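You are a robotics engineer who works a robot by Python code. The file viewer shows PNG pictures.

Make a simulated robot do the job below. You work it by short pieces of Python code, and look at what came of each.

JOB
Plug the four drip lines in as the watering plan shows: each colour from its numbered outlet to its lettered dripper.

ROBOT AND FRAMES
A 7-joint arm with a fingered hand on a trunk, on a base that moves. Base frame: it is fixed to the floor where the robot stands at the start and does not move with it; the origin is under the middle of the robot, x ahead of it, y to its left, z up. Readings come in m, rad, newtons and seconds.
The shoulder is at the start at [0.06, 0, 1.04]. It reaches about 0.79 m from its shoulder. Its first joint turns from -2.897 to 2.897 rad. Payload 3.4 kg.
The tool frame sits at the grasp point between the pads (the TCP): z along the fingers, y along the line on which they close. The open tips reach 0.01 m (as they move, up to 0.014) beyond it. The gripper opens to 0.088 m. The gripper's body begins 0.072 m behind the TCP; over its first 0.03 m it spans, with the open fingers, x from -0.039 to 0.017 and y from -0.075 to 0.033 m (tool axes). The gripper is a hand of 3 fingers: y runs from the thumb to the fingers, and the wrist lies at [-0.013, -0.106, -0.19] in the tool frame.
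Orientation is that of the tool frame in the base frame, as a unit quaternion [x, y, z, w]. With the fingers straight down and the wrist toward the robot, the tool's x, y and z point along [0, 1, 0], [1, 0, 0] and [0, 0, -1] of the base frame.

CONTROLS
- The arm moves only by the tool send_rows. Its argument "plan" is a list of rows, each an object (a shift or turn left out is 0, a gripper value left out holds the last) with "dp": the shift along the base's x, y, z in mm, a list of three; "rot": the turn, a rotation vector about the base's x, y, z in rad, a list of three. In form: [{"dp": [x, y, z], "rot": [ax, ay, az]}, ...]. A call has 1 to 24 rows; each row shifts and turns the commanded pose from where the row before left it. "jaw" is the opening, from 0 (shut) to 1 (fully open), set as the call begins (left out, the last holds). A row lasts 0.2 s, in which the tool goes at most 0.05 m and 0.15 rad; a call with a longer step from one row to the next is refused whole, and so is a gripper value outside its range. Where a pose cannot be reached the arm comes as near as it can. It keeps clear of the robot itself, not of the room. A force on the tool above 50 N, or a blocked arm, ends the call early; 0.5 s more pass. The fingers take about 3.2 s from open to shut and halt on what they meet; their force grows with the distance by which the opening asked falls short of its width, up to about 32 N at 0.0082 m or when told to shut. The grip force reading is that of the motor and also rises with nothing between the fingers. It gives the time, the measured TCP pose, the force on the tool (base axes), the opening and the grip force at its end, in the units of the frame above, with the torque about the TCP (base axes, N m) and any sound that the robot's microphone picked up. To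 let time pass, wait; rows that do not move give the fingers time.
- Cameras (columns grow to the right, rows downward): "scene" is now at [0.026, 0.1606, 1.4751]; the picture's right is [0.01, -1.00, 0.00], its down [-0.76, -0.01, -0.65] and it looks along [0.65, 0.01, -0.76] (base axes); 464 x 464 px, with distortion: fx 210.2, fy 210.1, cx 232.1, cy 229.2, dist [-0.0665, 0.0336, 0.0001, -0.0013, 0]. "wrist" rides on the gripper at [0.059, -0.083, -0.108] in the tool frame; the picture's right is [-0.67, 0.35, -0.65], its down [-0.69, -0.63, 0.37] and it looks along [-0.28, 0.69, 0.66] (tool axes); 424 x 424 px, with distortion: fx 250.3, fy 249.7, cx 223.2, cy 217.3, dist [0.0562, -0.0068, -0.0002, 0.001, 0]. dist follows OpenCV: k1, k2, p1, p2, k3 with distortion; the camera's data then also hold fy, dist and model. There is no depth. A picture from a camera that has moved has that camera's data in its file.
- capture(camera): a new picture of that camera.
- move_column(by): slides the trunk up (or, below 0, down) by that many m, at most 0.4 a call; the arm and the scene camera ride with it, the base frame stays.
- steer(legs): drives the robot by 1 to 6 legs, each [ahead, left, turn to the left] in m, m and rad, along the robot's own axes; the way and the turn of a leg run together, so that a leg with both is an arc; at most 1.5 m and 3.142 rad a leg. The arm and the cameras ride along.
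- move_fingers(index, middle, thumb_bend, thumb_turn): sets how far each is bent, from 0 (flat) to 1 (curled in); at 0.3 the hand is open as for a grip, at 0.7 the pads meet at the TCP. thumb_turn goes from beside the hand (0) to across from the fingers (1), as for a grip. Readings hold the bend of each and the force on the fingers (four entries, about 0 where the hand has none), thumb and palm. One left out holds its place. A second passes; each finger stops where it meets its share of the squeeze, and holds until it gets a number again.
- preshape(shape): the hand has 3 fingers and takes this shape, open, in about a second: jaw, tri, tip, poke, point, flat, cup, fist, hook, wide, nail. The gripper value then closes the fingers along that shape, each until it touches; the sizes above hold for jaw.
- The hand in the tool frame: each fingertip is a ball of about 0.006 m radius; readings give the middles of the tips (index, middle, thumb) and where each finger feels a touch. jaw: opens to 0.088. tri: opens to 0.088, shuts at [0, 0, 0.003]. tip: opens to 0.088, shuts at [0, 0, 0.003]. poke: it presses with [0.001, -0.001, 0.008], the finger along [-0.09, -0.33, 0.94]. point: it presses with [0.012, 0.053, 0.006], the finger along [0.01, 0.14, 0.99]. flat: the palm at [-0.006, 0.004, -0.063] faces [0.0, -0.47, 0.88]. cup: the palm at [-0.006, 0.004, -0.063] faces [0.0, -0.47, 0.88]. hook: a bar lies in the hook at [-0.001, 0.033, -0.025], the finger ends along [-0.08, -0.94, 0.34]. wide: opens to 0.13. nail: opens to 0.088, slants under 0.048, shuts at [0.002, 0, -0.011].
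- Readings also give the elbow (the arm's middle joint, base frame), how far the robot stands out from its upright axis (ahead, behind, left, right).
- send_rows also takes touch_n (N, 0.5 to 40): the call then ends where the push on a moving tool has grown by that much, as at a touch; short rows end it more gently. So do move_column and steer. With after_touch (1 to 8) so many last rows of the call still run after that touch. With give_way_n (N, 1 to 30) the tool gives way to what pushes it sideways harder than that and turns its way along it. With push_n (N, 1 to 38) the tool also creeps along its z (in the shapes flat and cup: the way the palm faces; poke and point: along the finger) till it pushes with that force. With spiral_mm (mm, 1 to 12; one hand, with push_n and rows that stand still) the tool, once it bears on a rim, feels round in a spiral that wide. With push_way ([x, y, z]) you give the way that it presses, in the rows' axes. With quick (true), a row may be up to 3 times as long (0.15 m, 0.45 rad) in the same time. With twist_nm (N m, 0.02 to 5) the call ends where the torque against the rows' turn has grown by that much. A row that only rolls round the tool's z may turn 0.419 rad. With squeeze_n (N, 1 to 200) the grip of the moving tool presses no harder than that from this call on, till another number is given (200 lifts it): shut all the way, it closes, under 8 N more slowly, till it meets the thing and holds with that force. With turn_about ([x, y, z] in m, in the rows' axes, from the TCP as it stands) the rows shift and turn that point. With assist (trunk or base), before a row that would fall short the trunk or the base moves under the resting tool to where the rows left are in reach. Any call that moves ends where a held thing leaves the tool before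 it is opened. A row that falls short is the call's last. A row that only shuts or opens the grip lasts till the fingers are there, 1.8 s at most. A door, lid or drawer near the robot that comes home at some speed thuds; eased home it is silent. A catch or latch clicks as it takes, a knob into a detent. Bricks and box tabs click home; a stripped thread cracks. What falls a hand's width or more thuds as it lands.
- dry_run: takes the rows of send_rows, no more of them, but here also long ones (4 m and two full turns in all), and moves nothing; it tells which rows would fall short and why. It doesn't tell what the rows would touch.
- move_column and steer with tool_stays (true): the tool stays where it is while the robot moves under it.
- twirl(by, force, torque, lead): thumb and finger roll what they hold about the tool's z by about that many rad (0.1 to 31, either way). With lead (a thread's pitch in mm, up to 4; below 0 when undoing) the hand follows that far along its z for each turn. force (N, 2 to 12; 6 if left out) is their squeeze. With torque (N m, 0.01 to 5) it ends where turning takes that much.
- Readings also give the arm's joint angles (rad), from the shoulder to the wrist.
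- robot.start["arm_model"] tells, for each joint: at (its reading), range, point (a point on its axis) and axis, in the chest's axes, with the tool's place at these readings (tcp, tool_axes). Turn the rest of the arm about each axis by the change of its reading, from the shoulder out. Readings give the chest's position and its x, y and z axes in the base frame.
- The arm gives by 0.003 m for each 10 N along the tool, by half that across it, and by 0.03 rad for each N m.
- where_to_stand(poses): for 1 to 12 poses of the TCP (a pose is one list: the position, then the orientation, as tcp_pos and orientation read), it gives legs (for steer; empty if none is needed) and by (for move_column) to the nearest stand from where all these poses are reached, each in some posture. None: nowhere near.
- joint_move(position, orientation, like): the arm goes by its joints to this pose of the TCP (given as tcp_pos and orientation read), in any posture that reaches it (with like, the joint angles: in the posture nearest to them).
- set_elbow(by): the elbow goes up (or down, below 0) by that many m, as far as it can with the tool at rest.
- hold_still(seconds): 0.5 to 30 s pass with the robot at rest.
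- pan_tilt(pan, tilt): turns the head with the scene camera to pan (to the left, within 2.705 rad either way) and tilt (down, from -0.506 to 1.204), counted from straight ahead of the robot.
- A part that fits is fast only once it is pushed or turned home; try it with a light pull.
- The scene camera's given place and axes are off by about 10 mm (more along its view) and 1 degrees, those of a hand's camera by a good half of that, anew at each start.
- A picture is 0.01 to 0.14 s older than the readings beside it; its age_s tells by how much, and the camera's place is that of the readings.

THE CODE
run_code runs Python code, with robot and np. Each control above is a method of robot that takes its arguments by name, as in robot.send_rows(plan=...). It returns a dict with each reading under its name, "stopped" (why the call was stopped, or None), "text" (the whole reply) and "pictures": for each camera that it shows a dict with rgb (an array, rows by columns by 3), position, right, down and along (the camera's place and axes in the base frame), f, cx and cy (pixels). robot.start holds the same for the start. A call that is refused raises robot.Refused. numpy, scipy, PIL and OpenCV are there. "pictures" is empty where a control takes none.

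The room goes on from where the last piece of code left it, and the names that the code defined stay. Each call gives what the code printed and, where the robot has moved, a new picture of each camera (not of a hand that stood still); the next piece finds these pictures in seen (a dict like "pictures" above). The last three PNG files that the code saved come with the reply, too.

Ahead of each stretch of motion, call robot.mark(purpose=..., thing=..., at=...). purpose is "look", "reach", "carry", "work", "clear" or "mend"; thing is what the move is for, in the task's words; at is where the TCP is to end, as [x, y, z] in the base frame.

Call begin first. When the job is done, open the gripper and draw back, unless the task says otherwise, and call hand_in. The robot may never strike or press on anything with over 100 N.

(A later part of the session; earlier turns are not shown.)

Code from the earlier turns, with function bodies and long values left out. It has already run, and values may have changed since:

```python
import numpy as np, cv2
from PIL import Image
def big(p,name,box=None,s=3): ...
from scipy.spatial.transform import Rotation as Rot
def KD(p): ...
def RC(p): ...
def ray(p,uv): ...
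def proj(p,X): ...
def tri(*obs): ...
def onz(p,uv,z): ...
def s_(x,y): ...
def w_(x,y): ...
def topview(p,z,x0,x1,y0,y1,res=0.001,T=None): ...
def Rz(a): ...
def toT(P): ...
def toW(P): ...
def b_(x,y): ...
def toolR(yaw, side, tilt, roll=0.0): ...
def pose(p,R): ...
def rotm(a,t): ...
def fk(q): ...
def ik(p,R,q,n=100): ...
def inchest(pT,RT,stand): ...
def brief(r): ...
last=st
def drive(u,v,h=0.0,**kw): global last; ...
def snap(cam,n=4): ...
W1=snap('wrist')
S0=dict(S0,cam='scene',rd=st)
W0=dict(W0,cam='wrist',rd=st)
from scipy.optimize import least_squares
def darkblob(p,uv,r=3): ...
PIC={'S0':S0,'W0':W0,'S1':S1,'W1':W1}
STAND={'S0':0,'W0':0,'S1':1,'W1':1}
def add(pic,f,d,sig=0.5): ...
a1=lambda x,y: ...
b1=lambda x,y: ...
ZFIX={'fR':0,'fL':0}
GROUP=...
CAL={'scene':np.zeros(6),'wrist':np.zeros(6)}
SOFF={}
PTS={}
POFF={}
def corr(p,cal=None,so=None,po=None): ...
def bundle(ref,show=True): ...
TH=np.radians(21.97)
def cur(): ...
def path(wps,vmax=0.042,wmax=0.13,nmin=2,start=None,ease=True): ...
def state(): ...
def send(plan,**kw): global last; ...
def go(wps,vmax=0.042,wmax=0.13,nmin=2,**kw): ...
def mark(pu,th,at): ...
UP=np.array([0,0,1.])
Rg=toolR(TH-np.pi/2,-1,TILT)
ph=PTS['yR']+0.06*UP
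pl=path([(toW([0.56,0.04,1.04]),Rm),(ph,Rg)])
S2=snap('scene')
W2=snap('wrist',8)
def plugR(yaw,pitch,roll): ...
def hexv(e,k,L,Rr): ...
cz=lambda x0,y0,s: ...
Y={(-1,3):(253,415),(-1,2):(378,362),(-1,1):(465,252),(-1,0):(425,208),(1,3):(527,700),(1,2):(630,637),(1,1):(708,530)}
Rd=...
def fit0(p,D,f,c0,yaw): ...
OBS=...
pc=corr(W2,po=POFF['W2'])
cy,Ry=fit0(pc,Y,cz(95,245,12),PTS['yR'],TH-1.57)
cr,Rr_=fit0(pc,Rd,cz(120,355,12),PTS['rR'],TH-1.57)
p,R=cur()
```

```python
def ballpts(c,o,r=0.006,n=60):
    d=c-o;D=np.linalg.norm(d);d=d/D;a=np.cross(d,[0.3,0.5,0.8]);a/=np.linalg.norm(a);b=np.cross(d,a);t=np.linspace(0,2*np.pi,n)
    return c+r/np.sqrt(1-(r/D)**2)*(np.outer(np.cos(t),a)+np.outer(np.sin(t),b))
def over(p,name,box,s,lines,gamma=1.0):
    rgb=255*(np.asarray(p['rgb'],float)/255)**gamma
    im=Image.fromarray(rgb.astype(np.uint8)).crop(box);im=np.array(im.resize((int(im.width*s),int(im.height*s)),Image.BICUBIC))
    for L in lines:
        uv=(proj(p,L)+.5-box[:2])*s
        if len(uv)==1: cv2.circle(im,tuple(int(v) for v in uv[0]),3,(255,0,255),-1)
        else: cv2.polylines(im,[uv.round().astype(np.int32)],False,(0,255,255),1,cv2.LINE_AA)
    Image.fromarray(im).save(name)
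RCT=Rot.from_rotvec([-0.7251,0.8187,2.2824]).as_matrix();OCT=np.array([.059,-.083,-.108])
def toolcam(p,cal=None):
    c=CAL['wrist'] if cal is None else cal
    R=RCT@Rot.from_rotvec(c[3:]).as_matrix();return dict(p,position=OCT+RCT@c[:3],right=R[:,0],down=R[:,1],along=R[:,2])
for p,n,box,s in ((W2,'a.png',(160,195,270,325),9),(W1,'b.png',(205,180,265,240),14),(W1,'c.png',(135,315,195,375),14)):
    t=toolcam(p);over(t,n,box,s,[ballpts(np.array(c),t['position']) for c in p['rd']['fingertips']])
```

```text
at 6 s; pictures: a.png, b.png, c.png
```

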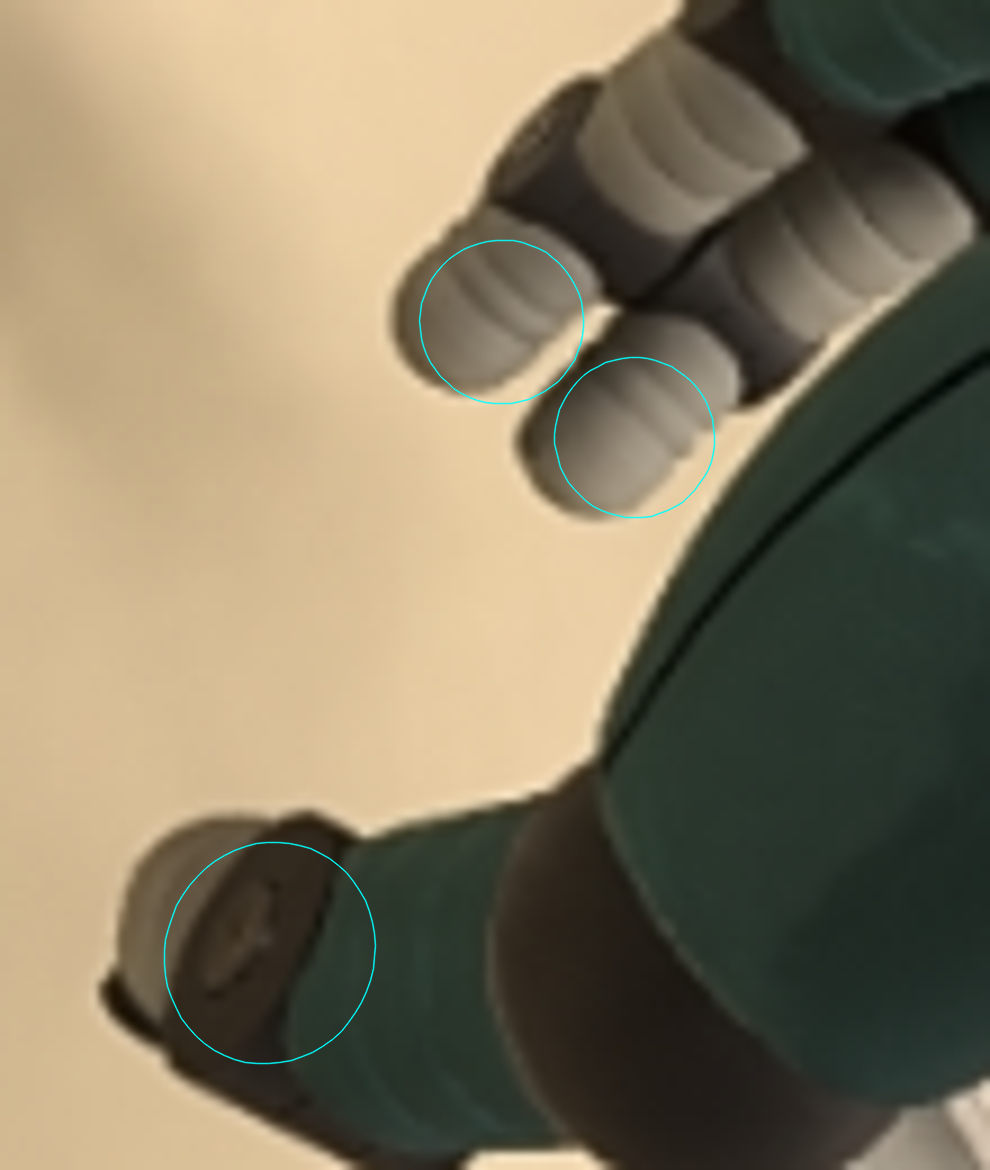

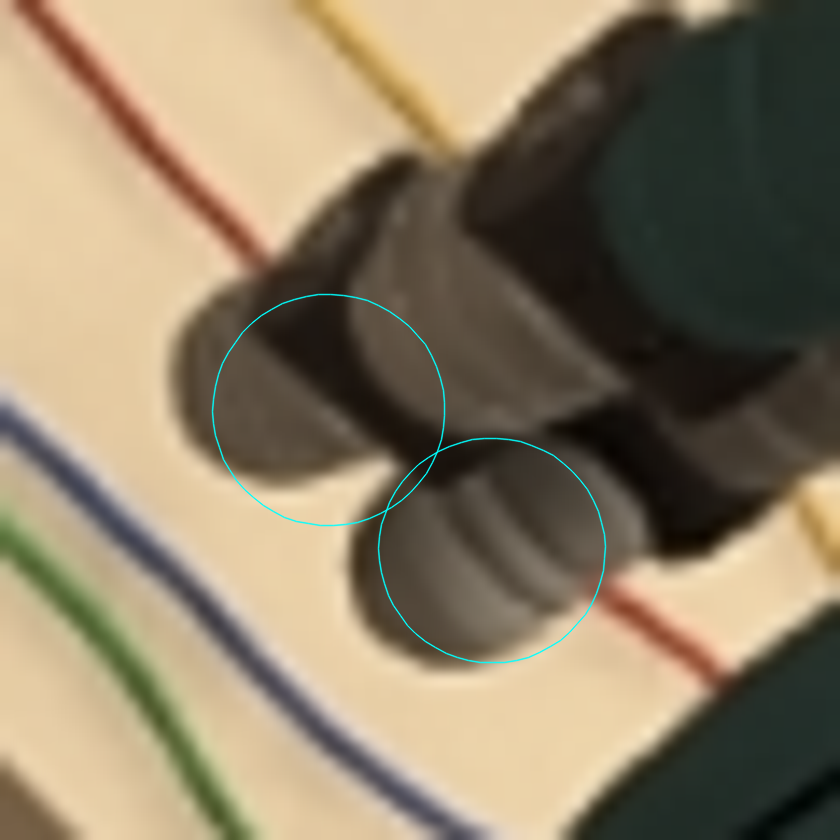

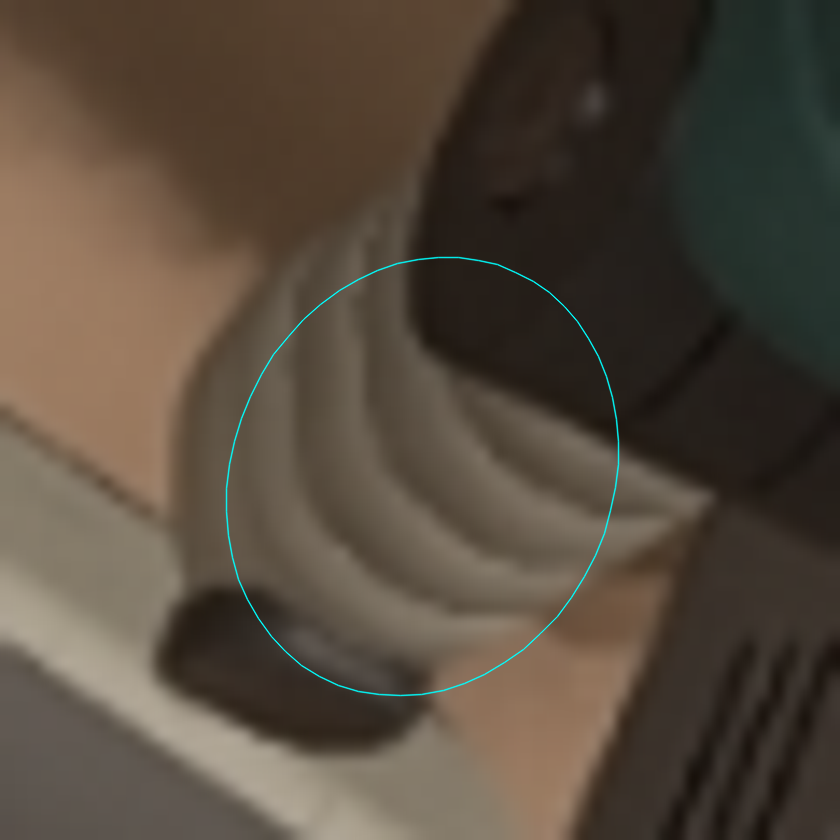

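```python
TOBS=[]
f=cz(160,195,9)
for c,uv,sg in zip(W2['rd']['fingertips'],[f(466,318),f(595,440),f(232,935)],(.7,.7,1)): TOBS.append((np.array(c),uv,sg))
f=cz(205,180,14)
for c,uv,sg in zip(W1['rd']['fingertips'],[f(278,378),f(458,562),cz(135,315,14)(385,450)],(1,1,2)): TOBS.append((np.array(c),uv,sg))
def bundle(ref,show=True):
    global TH
    names=[k for k in dict.fromkeys(o[1] for o in OBS) if sum(o[1]==k for o in OBS)>1 or any(k in g for g in GROUP.values())]
    for k in names:
        if k not in PTS:
            ob=[(corr(PIC[o[0]]),o[2]) for o in OBS if o[1]==k];PTS[k]=tri(*ob)[0] if len(ob)>1 else onz(*ob[0],0.825)
    pics=[k for k in PIC if any(o[0]==k and o[1] in names for o in OBS)];stands=sorted({STAND[k] for k in pics})
    x0=np.r_[CAL['scene'],CAL['wrist'],np.zeros(3*len(stands)+6*len(pics)),np.concatenate([PTS[k] for k in names])]
    by={k:[o for o in OBS if o[0]==k and o[1] in names] for k in pics}
    def un(x):
        i=12;so=dict(zip(stands,x[i:i+3*len(stands)].reshape(-1,3)));i+=3*len(stands)
        po=dict(zip(pics,x[i:i+6*len(pics)].reshape(-1,6)));i+=6*len(pics)
        return {'scene':x[:6],'wrist':x[6:12]},so,po,dict(zip(names,x[i:].reshape(-1,3)))
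    cache={}
    def f(x,rep=False):
        cal,so,po,P=un(x);r=[cal['scene']/[.007,.007,.012,.012,.012,.012],cal['wrist']/[.004,.004,.007,.007,.007,.007]]
        for s in stands: r.append(so[s]/np.array([.004,.004,.005])*(100 if s==ref else 1))
        for k in pics:
            r.append(po[k]/([.0006]*3+[.002]*3 if PIC[k]['cam']=='wrist' else [.0015]*3+[.002]*3))
            X=np.array([P[o[1]] for o in by[k]]);key=np.r_[cal[PIC[k]['cam']],so[STAND[k]],po[k],X.ravel()].tobytes()
            if cache.get(k,(0,))[0]!=key:
                cache[k]=(key,proj(corr(PIC[k],cal[PIC[k]['cam']],so[STAND[k]],po[k]),X)-[o[2] for o in by[k]])
            e=cache[k][1]
            if rep and (np.abs(e).max()>1 or k in pics[-3:]): print(k,'rms',np.sqrt((e**2).mean()).round(2),(po[k]*1000).round(1),[(o[1],ee.round(1)) for o,ee in zip(by[k],e) if np.abs(ee).max()>2*o[3]])
            r.append((e/np.array([o[3] for o in by[k]])[:,None]).ravel())
        e=proj(toolcam(W1,cal['wrist']),[o[0] for o in TOBS])-[o[1] for o in TOBS];r.append((e/np.array([o[2] for o in TOBS])[:,None]).ravel())
        if rep: print('tips',e.round(1).tolist())
        r.append([(P[k][2]-z[0])/z[1] for k,z in ZFIX.items() if k in P])
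        for g in GROUP.values():
            z=np.array([P[k][2] for k in g if k in P]);r.append((z-z.mean())/.0004)
        H=toT(np.array([P[k] for k in GROUP['hole']]));r.append((H[:,0]-np.polyval(np.polyfit(H[:,1],H[:,0],1),H[:,1]))/.0004)
        for k,s,X,sg in XOBS:
            b=np.r_[PIC[[q for q in pics if STAND[q]==s][0]]['rd']['chest position'][:2],0]
            r.append(toT(b+Rz(so[s][2])@(X-b)+[so[s][0],so[s][1],0]-P[k])/sg)
        return np.concatenate(r)
    s=least_squares(f,x0,x_scale=0.01,loss='soft_l1',f_scale=2.0,max_nfev=15,ftol=1e-5);cal,so,po,P=un(s.x)
    CAL.update(cal);SOFF.update(so);POFF.update(po);PTS.update(P)
    H=toT(np.array([P[k] for k in GROUP['hole']]));TH=TH-np.polyfit(H[:,1],H[:,0],1)[0]
    sd=un(np.sqrt(np.diag(np.linalg.inv(s.jac.T@s.jac))))
    f(s.x,True);print('cal',{k:(v*1000).round(1) for k,v in cal.items()},(sd[0]['wrist']*1000).round(1),'TH',np.degrees(TH).round(2),{k:(v*1000).round(1) for k,v in so.items()})
    for k in (names if show is True else show): print(k,toT(P[k]),(sd[3][k]*1000).round(1))
ZFIX={'fR':(0,.002),'fL':(0,.002)};XOBS=[]
# the plug's own size ties its middle to the table top: 6.4 mm above it
bundle(1,['yR','rR','hC','hD','h1','tFR','tFL','fR','fL'])
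pc=corr(W2,po=POFF['W2'])
cy,Ry=fit0(pc,Y,cz(95,245,12),PTS['yR'],TH-1.57)
def tcp_from_cam(pc):
    t=toolcam(pc);R=RC(pc)@RC(t).T;return pc['position']-R@t['position'],R
print(toT(tcp_from_cam(pc)[0]),toT(cur()[0]))
def fkW(r):
    p,R,P,A=fk(r['joint angles']);C=np.array(r['chest axes']).T;return r['chest position']+C@p
print(toT(fkW(last)))
```

```text
S1 rms 0.16 [-0.4 -0.1 -0.1 -0.2  0.4  0.1] []
W1 rms 0.14 [-0.  -0.1  0.1  1.  -0.2 -2.4] []
W2 rms 0.1 [ 0.1  0.1  0.  -0.3  0.1  1.1] []
tips [[0.3, 0.1], [0.6, -0.7], [-0.2, 0.5], [0.2, 2.3], [-1.1, -0.9], [-2.0, -0.8]]
cal {'scene': array([-4.3,  2. ,  2.9, -7.7, -1.2, 18.7]), 'wrist': array([ 6.6,  0.6, -3.2, -6.2, 11.3,  7. ])} [0.5 0.6 1.4 2.7 2.5 3.6] TH 21.19 {0: array([-0.6, -1.2,  0.3]), 1: array([ 0.,  0., -0.])}
yR [ 0.6929 -0.2545  0.8286] [1.7 1.1 1.8]
rR [ 0.655  -0.3219  0.8286] [1.6 1.6 1.7]
hC [ 0.9256 -0.0507  0.8696] [2.8 1.5 1.8]
hD [ 0.9256 -0.2012  0.8696] [2.8 1.4 1.8]
h1 [0.9255 0.2786 0.8695] [3.3 1.9 1.8]
tFR [ 0.5074 -0.3811  0.8204] [3.6 2.9 3.2]
tFL [0.5094 0.7569 0.8204] [3.3 6.3 3.2]
fR [ 0.5292 -0.3307 -0.    ] [5.4 5.9 2. ]
fL [ 0.5393  0.7093 -0.    ] [5.4 6.3 2. ]
[ 0.6929 -0.2544  0.8286] [-90.5  -0.3  -0.6] [0.0237 0.0074] 0.26624476086571086
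[ 0.7058 -0.2525  0.8835] [ 0.7071 -0.2528  0.8834]
[ 0.7085 -0.2533  0.8817]
at 6 s; pictures: none, as the robot has not moved
```

```python
TILT=np.radians(10)
def grasp_pose(c,yaw,side,front=0.0052,tilt=None):
    R=toolR(yaw,side,TILT if tilt is None else tilt);a=np.array([np.cos(yaw),np.sin(yaw),0])
    tips=np.array([[.0051,0,.0033],[-.0089,0,.003]])@R.T
    p=np.array(c)+a*(front-(tips@a).max());p[2]=c[2]-0.0064+0.006-tips[:,2].min()
    return p,R
pg,Rg=grasp_pose(cy,TH+np.radians(-90.5),-1);print(toT(pg))
mark('reach','yellow drip line, right plug',pg)
go([(pg+0.012*UP,Rg)],vmax=0.02,jaw=0.32)
W3=snap('wrist',6);PIC['W3']=W3;STAND['W3']=1
LP,RP=0.0238,0.0074
def pluglines(c,R):
    L=[np.array([c+R@hexv(e,k,LP,RP) for k in range(7)]) for e in(-1,1)]
    L+=[np.array([c+R@hexv(e,k,LP,RP) for e in(-1,1)]) for k in range(6)]
    return L+[np.array([c+R[:,0]*.022])]
def boxat(p,X,h):
    u,v=proj(p,X)[0];return (int(u-h),int(v-h),int(u-h)+2*h,int(v-h)+2*h)
pc=corr(W3);bx=boxat(pc,cy,50);print(bx);over(pc,'a.png',bx,10,pluglines(cy,Ry));over(pc,'b.png',bx,10,[])
```

```text
[ 0.693  -0.2503  0.8323]
stopped: None | t 7.7 tcpT [ 0.6933 -0.2485  0.844 ] F [0.2 0.2 0.6] M [0.02 0.   0.  ] w 0.0261 g 0.1
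  q [0.536, 0.443, 0.185, 2.061, 0.017, -0.016, -0.433] elbowT [ 0.3826 -0.1748  1.2602] chestT [ 0.1928 -0.115   1.0388] ff [0.1, 0.0, 0.0, 0.0, 0.0, 0.0] tips [[0.0047, 0.0198, 0.0031], [-0.008, 0.0199, 0.0029], [0.0, -0.0201, 0.0036]]
   ["joints allow a turn about the tool's z of: [3.491, -3.142]"]
(141, 217, 241, 317)
at 8 s; pictures: scene, wrist, a.png, b.png
```

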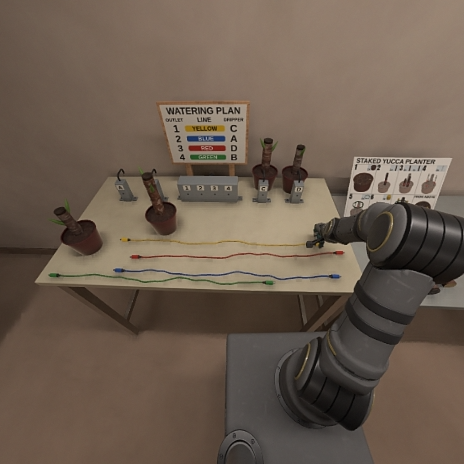

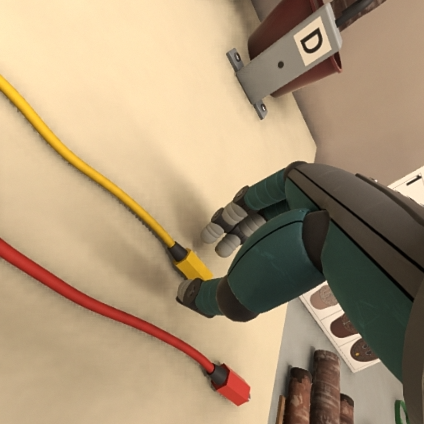

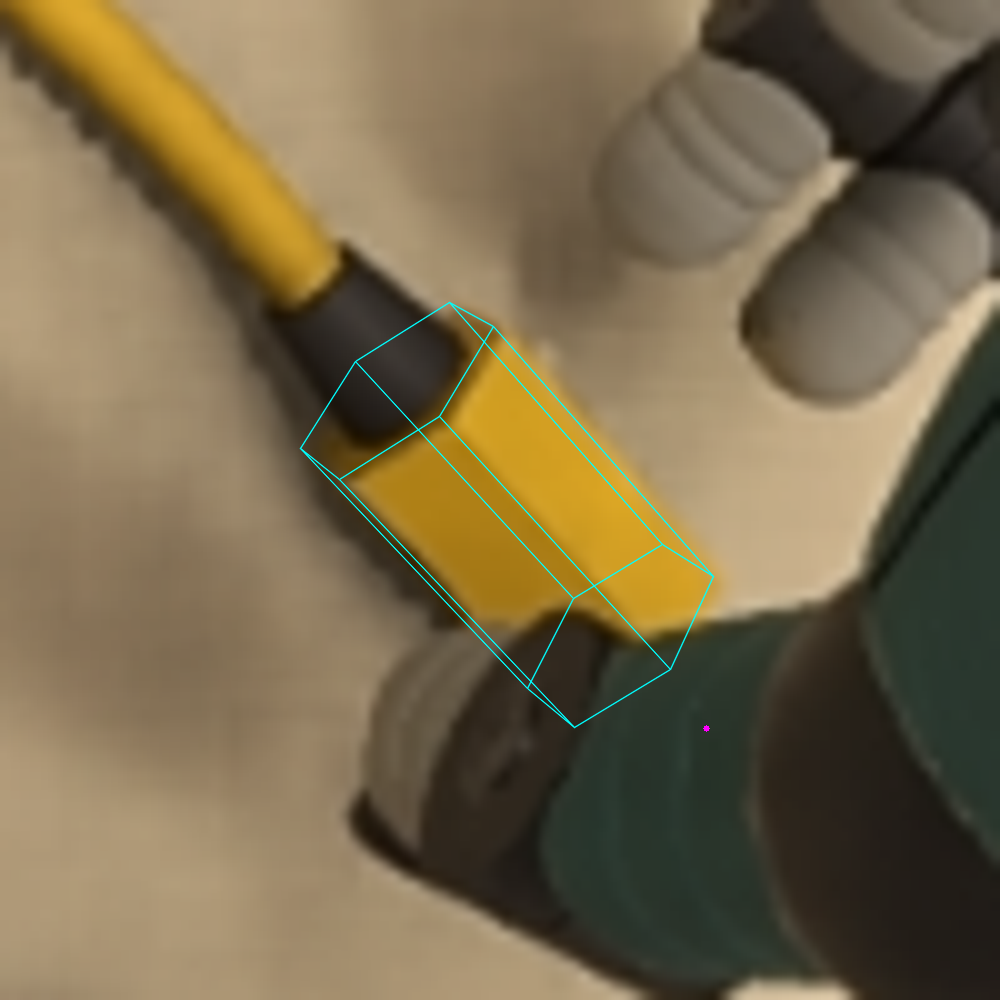

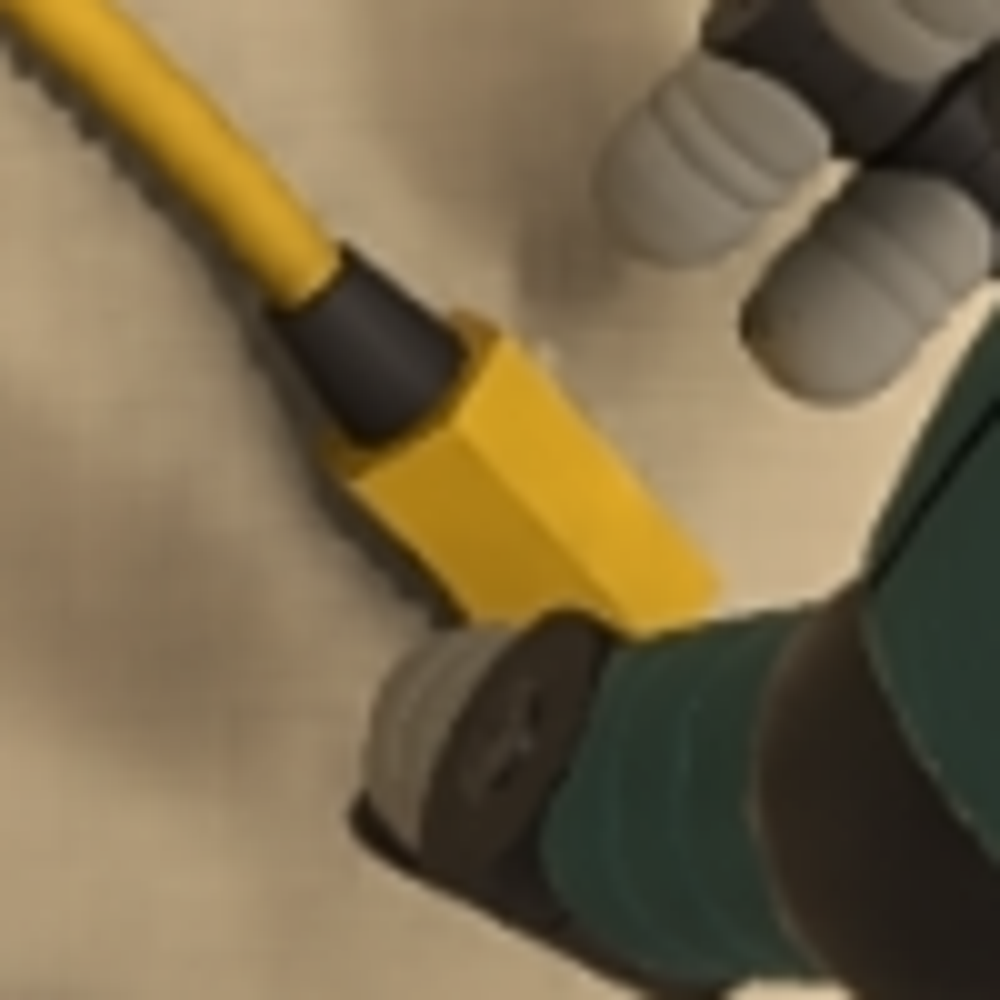

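```python
def fit_on_table(p,D,f,c0,yaw):
    def res(x):
        R=plugR(x[2],0,0);c=np.r_[x[:2],c0[2]]
        return (proj(p,[c+R@hexv(e,k,LP*x[3],RP*x[3]) for e,k in D])-[f(*v) for v in D.values()]).ravel()
    s=least_squares(res,[c0[0],c0[1],yaw,1],x_scale=[.01,.01,1,1]);x=s.x
    print('plugT',toT(np.r_[x[:2],c0[2]]),'yaw',np.degrees(x[2]-TH).round(1),'scale',x[3].round(3),'rms',s.fun.std().round(2));return np.r_[x[:2],c0[2]],x[2]
D={(-1,3):(350,485),(-1,2):(452,424),(-1,1):(502,335),(-1,0):(462,310),(-1,4):(314,452),(1,1):(722,582)}
c3,yw=fit_on_table(pc,D,cz(141,217,10),cy,TH-1.57)
OBS+=[('W3','yR',tuple(proj(pc,c3)[0]),.5),('W3','hD',darkblob(W3,proj(pc,PTS['hD'])[0],5),.3)]
pg,Rg=grasp_pose(c3,TH+np.radians(-90.5),-1);pt,Rt=tcp_from_cam(pc)
d=pg-pt;print(toT(d),toT(pt),Rot.from_matrix(Rg@Rt.T).as_rotvec())
row=lambda d,r=(0,0,0):{'dp':[float(v)*1000 for v in d],'rot':[float(v) for v in r]}
pl=[row([d[0],d[1],-0.004]),row([0,0,-.003])]+[row([0,0,-.001])]*10
send(pl,touch_n=2.0)
W4=snap('wrist',6);pc=corr(W4);bx=boxat(pc,c3,50);print(bx,toT(tcp_from_cam(pc)[0]));over(pc,'a.png',bx,10,pluglines(c3,plugR(yw,0,0)))
```

```text
plugT [ 0.6932 -0.2553  0.8286] yaw -90.6 scale 0.994 rms 0.13
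[ 0.0007 -0.0001 -0.0114] [ 0.6925 -0.251   0.8438] [ 0.0028 -0.0033 -0.0038]
stopped: stopped in row 10: the force on the tool changed by as much as was asked; the commanded pose now lies on the row's line, as far along as the tool got | t 10.2 tcpT [ 0.6931 -0.2499  0.8318] F [-0.9  0.2  1.3] M [-0.01 -0.05  0.02] w 0.0263 g 0.0
  q [0.538, 0.48, 0.183, 2.058, 0.012, -0.049, -0.435] elbowT [ 0.387  -0.1766  1.2528] chestT [ 0.1928 -0.115   1.0388] ff [1.0, 0.0, 0.0, 0.0, 0.0, 0.0] tips [[0.0047, 0.0198, 0.0031], [-0.008, 0.0199, 0.0029], [0.0, -0.0201, 0.0036]]
   ['touch: [[0.0081, 0.0212, 0.0099], -, -]', "joints allow a turn about the tool's z of: [3.491, -3.142]", "stopped in row 10: the force on the tool changed by as much as was asked; the commanded pose now lies on the row's line, as far along as the tool got"]
(158, 217, 258, 317) [ 0.6927 -0.2499  0.8306]
at 10 s; pictures: scene, wrist, a.png
```

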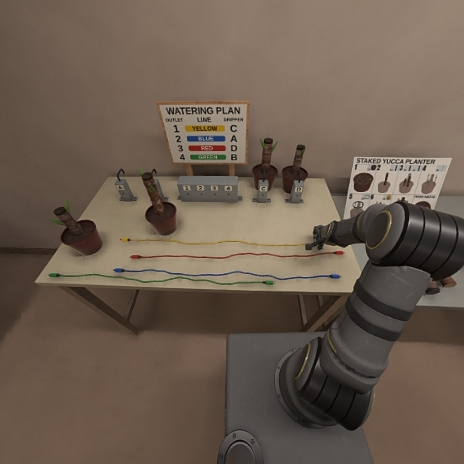

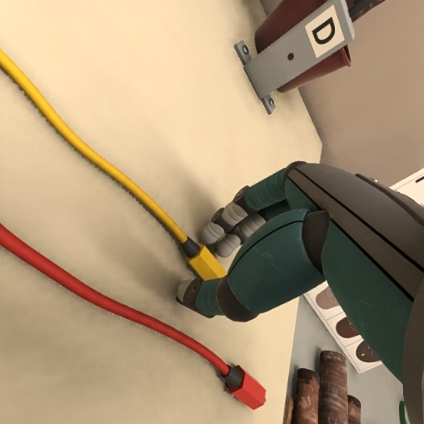

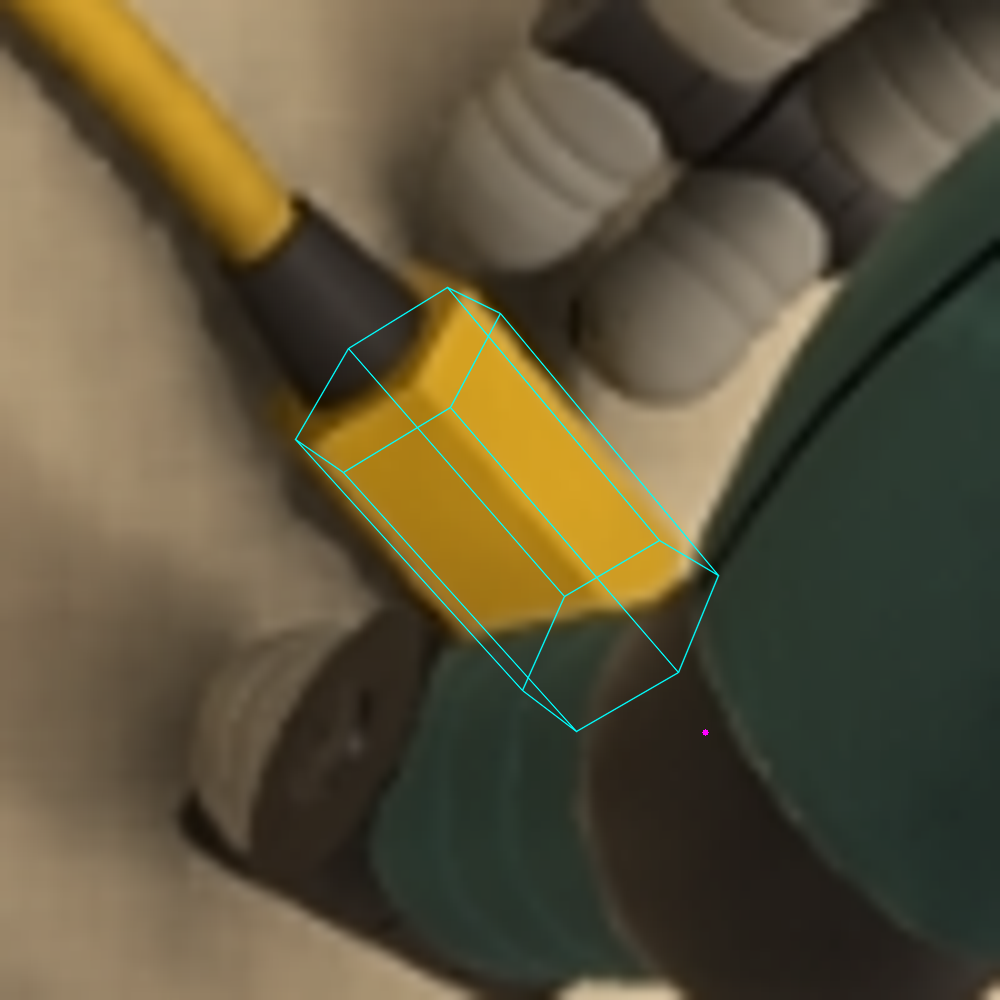

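```python
def camat(p,pt,Rt):
    t=toolcam(p);R=Rt@RC(t);return dict(p,position=pt+Rt@t['position'],right=R[:,0],down=R[:,1],along=R[:,2])
pt,Rt=cur();pr=camat(W4,np.zeros(3),Rt)
D={(-1,3):(310,447),(-1,2):(412,385),(-1,1):(462,290),(-1,0):(415,264),(-1,4):(264,413),(1,1):(687,558)}
c4,yw=fit_on_table(pr,D,cz(158,217,10),np.array([0,0,-.00475]),TH-1.57)
Rp=plugR(yw,0,0);print('tips in plug frame',(np.array(last['fingertips'])@Rt.T-c4)@Rp)
over(pr,'a.png',bx,10,pluglines(c4,Rp))
```

```text
plugT [ 0.0018 -0.0045 -0.0047] yaw -90.9 scale 1.015 rms 0.23
tips in plug frame [[-0.0088  0.0179  0.0009]
 [ 0.0037  0.0181  0.0033]
 [-0.0036 -0.022   0.0012]]
at 10 s; pictures: a.png
```

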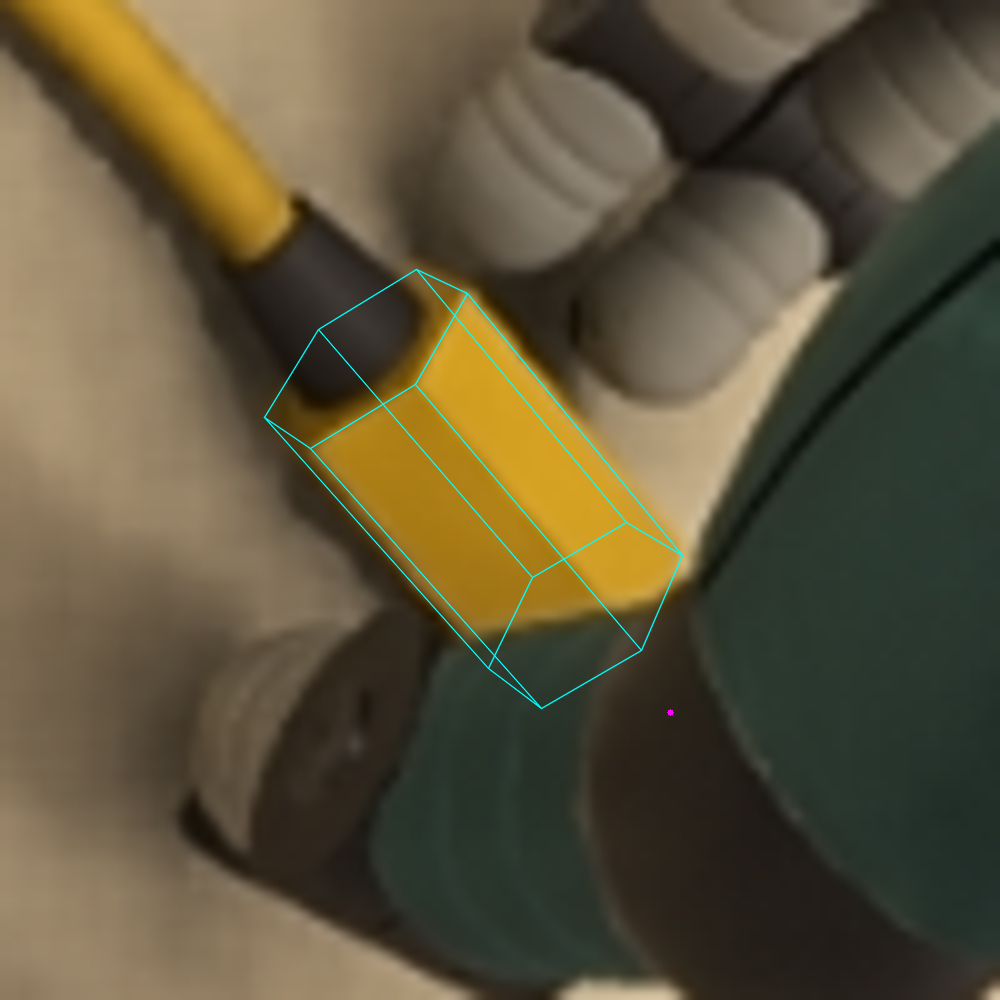

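```python
Z=row([0,0,0])
send([row(toW([0.0012,-0.0007,0.0])),Z,Z,Z,Z,Z],jaw=0.0,squeeze_n=15)
print(last['bend'])
W5=snap('wrist',6);pr=camat(W5,np.zeros(3),cur()[1]);over(pr,'a.png',bx,10,[])
```

```text
stopped: None | t 11.6 tcpT [ 0.6945 -0.2484  0.8322] F [ 0.  -0.5  1. ] M [ 0.01 -0.    0.01] w 0.0097 g 5.4
  q [0.529, 0.483, 0.176, 2.051, 0.014, -0.045, -0.433] elbowT [ 0.3886 -0.1779  1.2546] chestT [ 0.1927 -0.1149  1.0388] ff [4.2, 1.8, 0.0, 0.0, 5.5, 0.0] tips [[0.0044, 0.0112, 0.0042], [-0.0091, 0.0108, 0.0034], [0.0, -0.0111, 0.0022]]
   ['mean force: [0.33, -0.17, 1.6]', 'touch: [[0.0051, 0.0081, 0.0044], [-0.0092, 0.0064, 0.0045], [0.0, -0.007, 0.0053]]', "joints allow a turn about the tool's z of: [3.491, -3.142]"]
[0.65, 0.66, 0.66, 1.0]
at 12 s; pictures: scene, wrist, a.png
```

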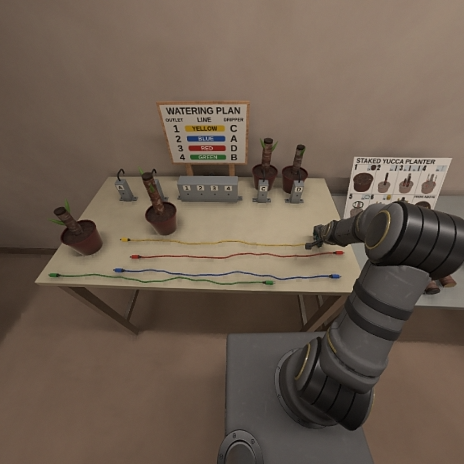

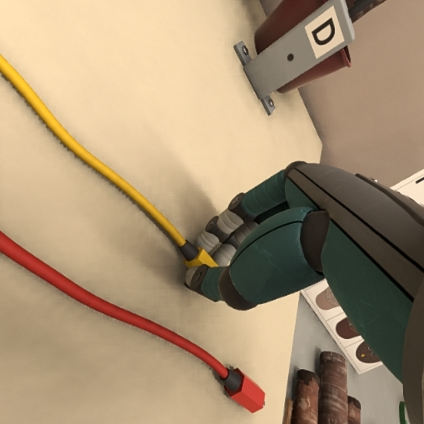

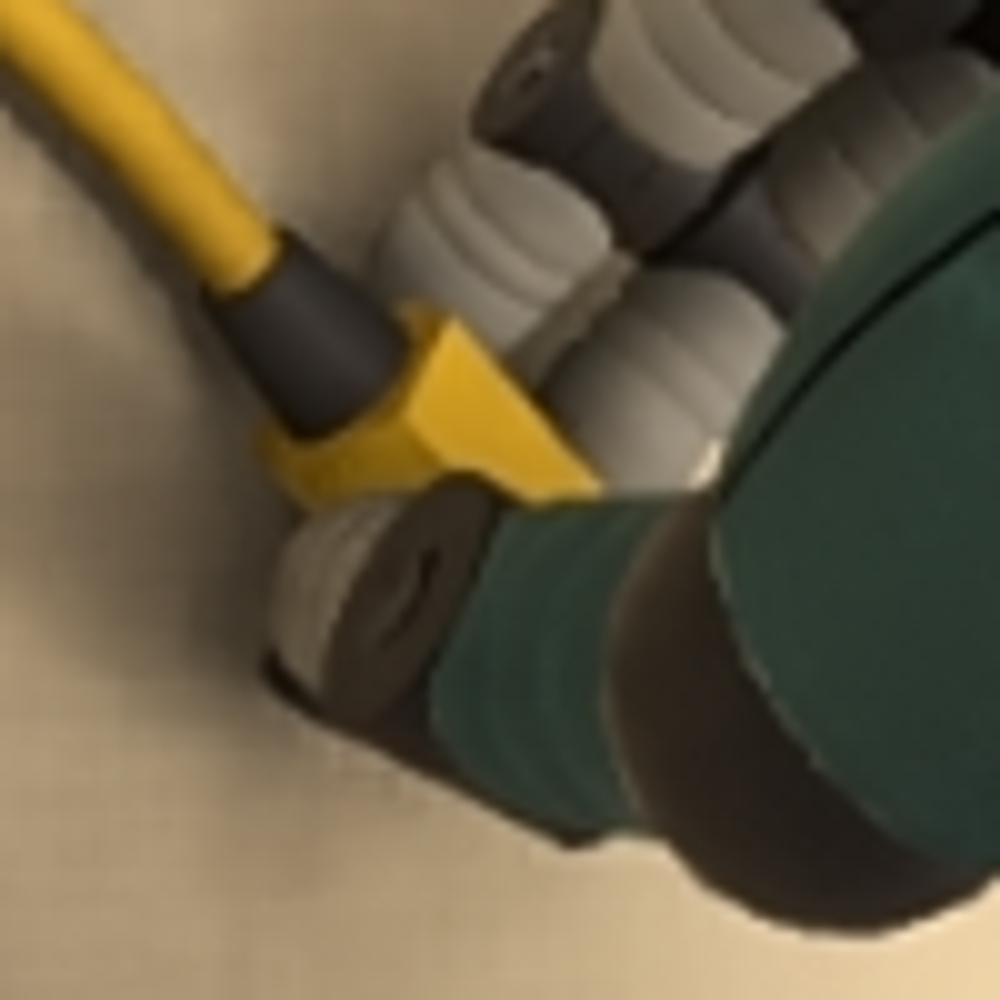

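```python
mark('carry','yellow drip line, to dripper C',PTS['hC']-toW([.04,0,0]))
send([row([0,0,z]) for z in (.002,.005,.008,.008,.008,.005)])
W6=snap('wrist',6);pr=camat(W6,np.zeros(3),cur()[1]);over(pr,'a.png',bx,10,[])
```

```text
stopped: None | t 13.2 tcpT [ 0.6936 -0.2503  0.8662] F [-0.2 -0.5 -1.2] M [0.   0.   0.01] w 0.0103 g 5.0
  q [0.55, 0.384, 0.199, 2.053, 0.017, 0.052, -0.426] elbowT [ 0.3665 -0.1725  1.2668] chestT [ 0.1928 -0.1149  1.0388] ff [3.1, 1.3, 0.1, 0.0, 4.4, 0.0] tips [[0.0049, 0.0106, 0.0027], [-0.0091, 0.0108, 0.0034], [0.0, -0.0111, 0.0022]]
   ['touch: [[0.0051, 0.0069, 0.0057], [-0.0081, 0.0072, 0.0052], [-0.0003, -0.0075, 0.0046]]', "joints allow a turn about the tool's z of: [0.0, -3.142]"]
at 13 s; pictures: scene, wrist, a.png
```

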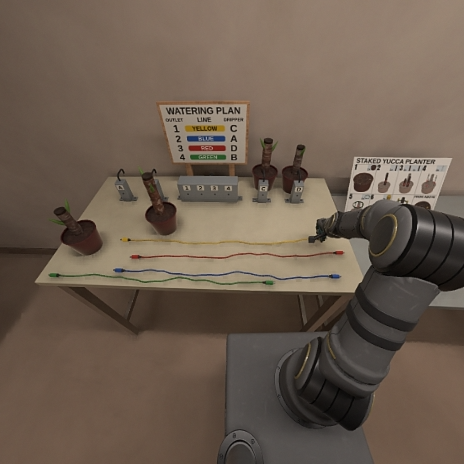

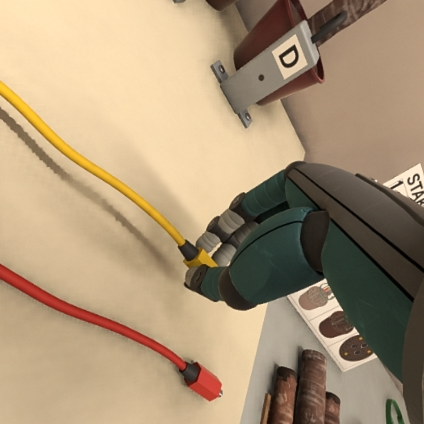

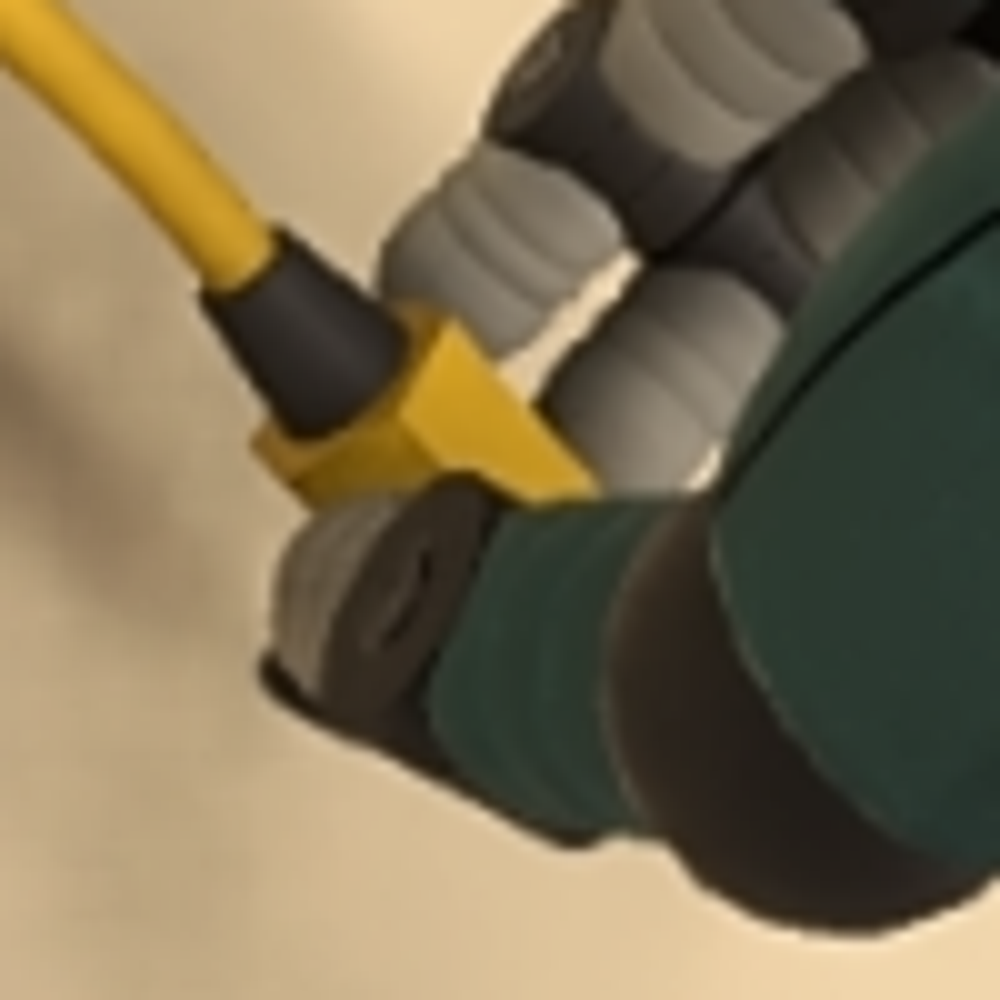

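```python
print('shelf corner',tri((corr(S0),(568/2.5-.5,200+336/2.5-.5)),(corr(W0),(668/3-.5,212+316/3-.5))))
def drive_legs(pts,**kw):
    global last
    x,y,hd=last['robot x, y, heading'];c=toT(np.r_[(np.array(last['chest position'][:2])+[x,y])/2,0])[:2];legs=[]
    for q in pts:
        d=Rz(hd-TH).T@np.r_[np.array(q)-c,0];legs.append([float(d[0]),float(d[1]),0.0]);c=np.array(q)
    legs[-1][2]=float(TH-hd) if abs(TH-hd)>0.008 else 0.0
    last=robot.steer(legs=legs,**kw);state();x,y,hd=last['robot x, y, heading'];print('base',toT([x,y,0]),hd-TH,last['stands out'])
drive_legs([(.24,-.04),(.295,-.04)])
W7=snap('wrist',4);S7=snap('scene',4);big(S7,'a.png',(130,110,410,390),4)
```

```text
shelf corner (array([0.1711, 0.1865, 0.8754]), [1.4, 1.4])
stopped: None | t 15.1 tcpT [ 0.793  -0.191   0.8673] F [-0.5 -0.  -1. ] M [-0.02  0.07 -0.05] w 0.0103 g 4.6
  q [0.55, 0.384, 0.201, 2.053, 0.017, 0.052, -0.426] elbowT [ 0.4703 -0.1006  1.2678] chestT [ 0.2963 -0.0389  1.0384] ff [3.2, 1.4, 0.0, 0.0, 4.4, 0.0] tips [[0.0049, 0.0106, 0.0027], [-0.0091, 0.0108, 0.0034], [0.0, -0.0111, 0.0022]]
   ['touch: [[0.0042, 0.0069, 0.0044], [-0.0093, 0.0063, 0.0054], [0.0006, -0.0075, 0.0047]]']
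base [ 0.296  -0.0375  0.    ] -0.004833550461136538 [0.542, 0.258, 0.276, 0.266]
at 15 s; pictures: scene, wrist, a.png
```

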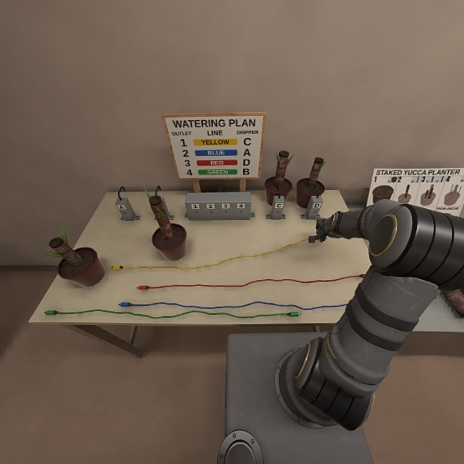

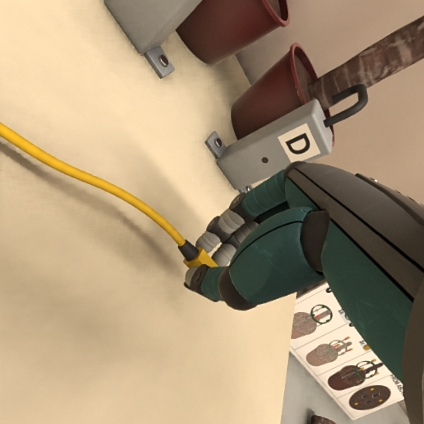

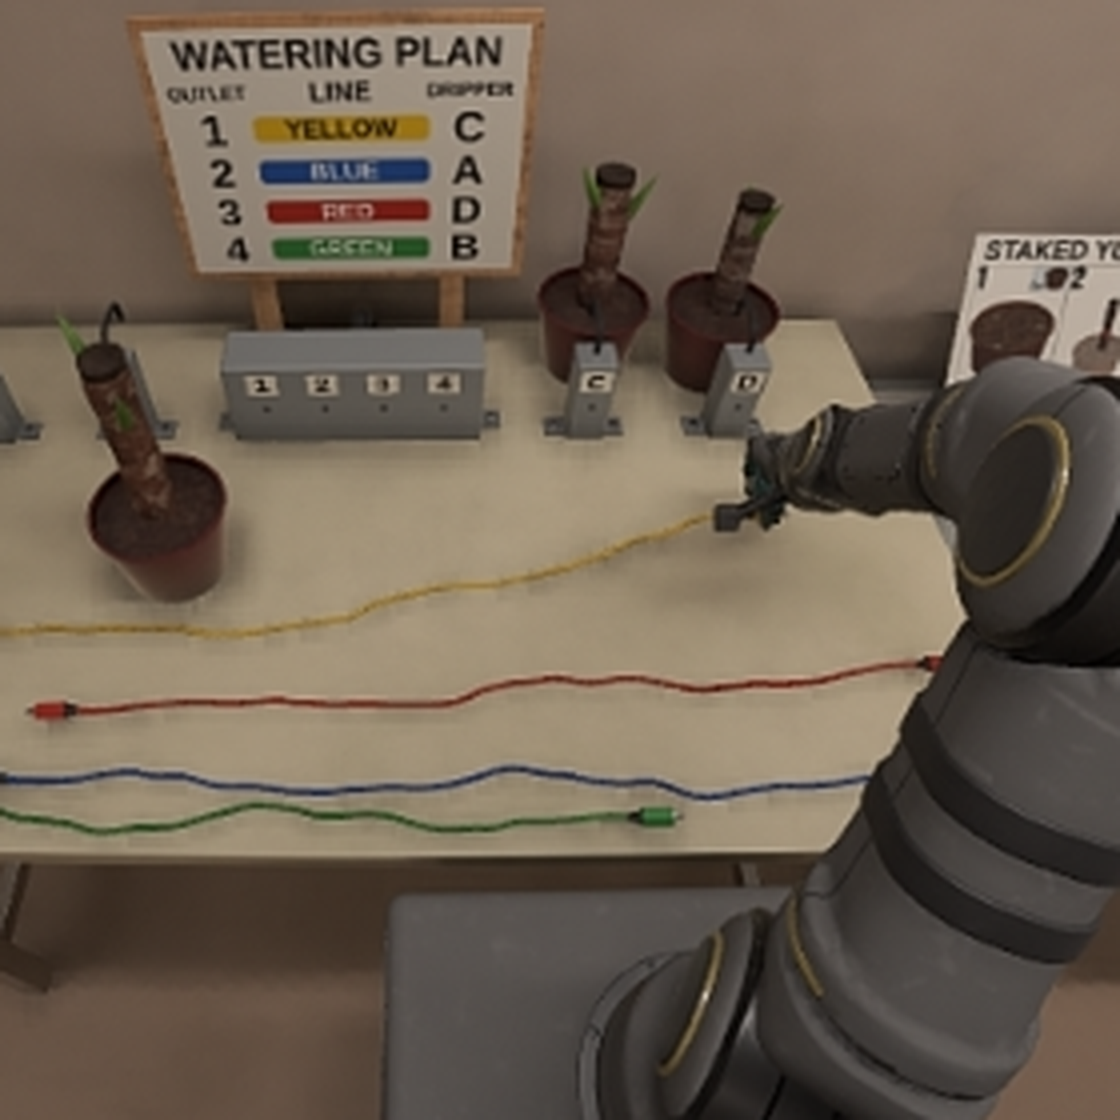

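```python
Ri=toolR(TH,-1,TILT);pr=camat(W6,np.zeros(3),Ri)
L=[]
for y in np.arange(-.06,.121,.02): L.append(toW([[.04,y,-h] for h in np.linspace(-.04,.06,11)]))
for h in np.arange(-.04,.061,.02): L.append(toW([[.04,y,-h] for y in np.linspace(-.06,.12,11)]))
L.append(toW([[.04,0,0]]))
over(pr,'a.png',(0,0,424,424),2.5,L)
print(Ri.T@toW([1,0,0]))
over(toolcam(W7),'b.png',(168,229,228,289),16,[],0.8)
```

```text
[-0.9848  0.      0.1736]
at 15 s; pictures: a.png, b.png
```

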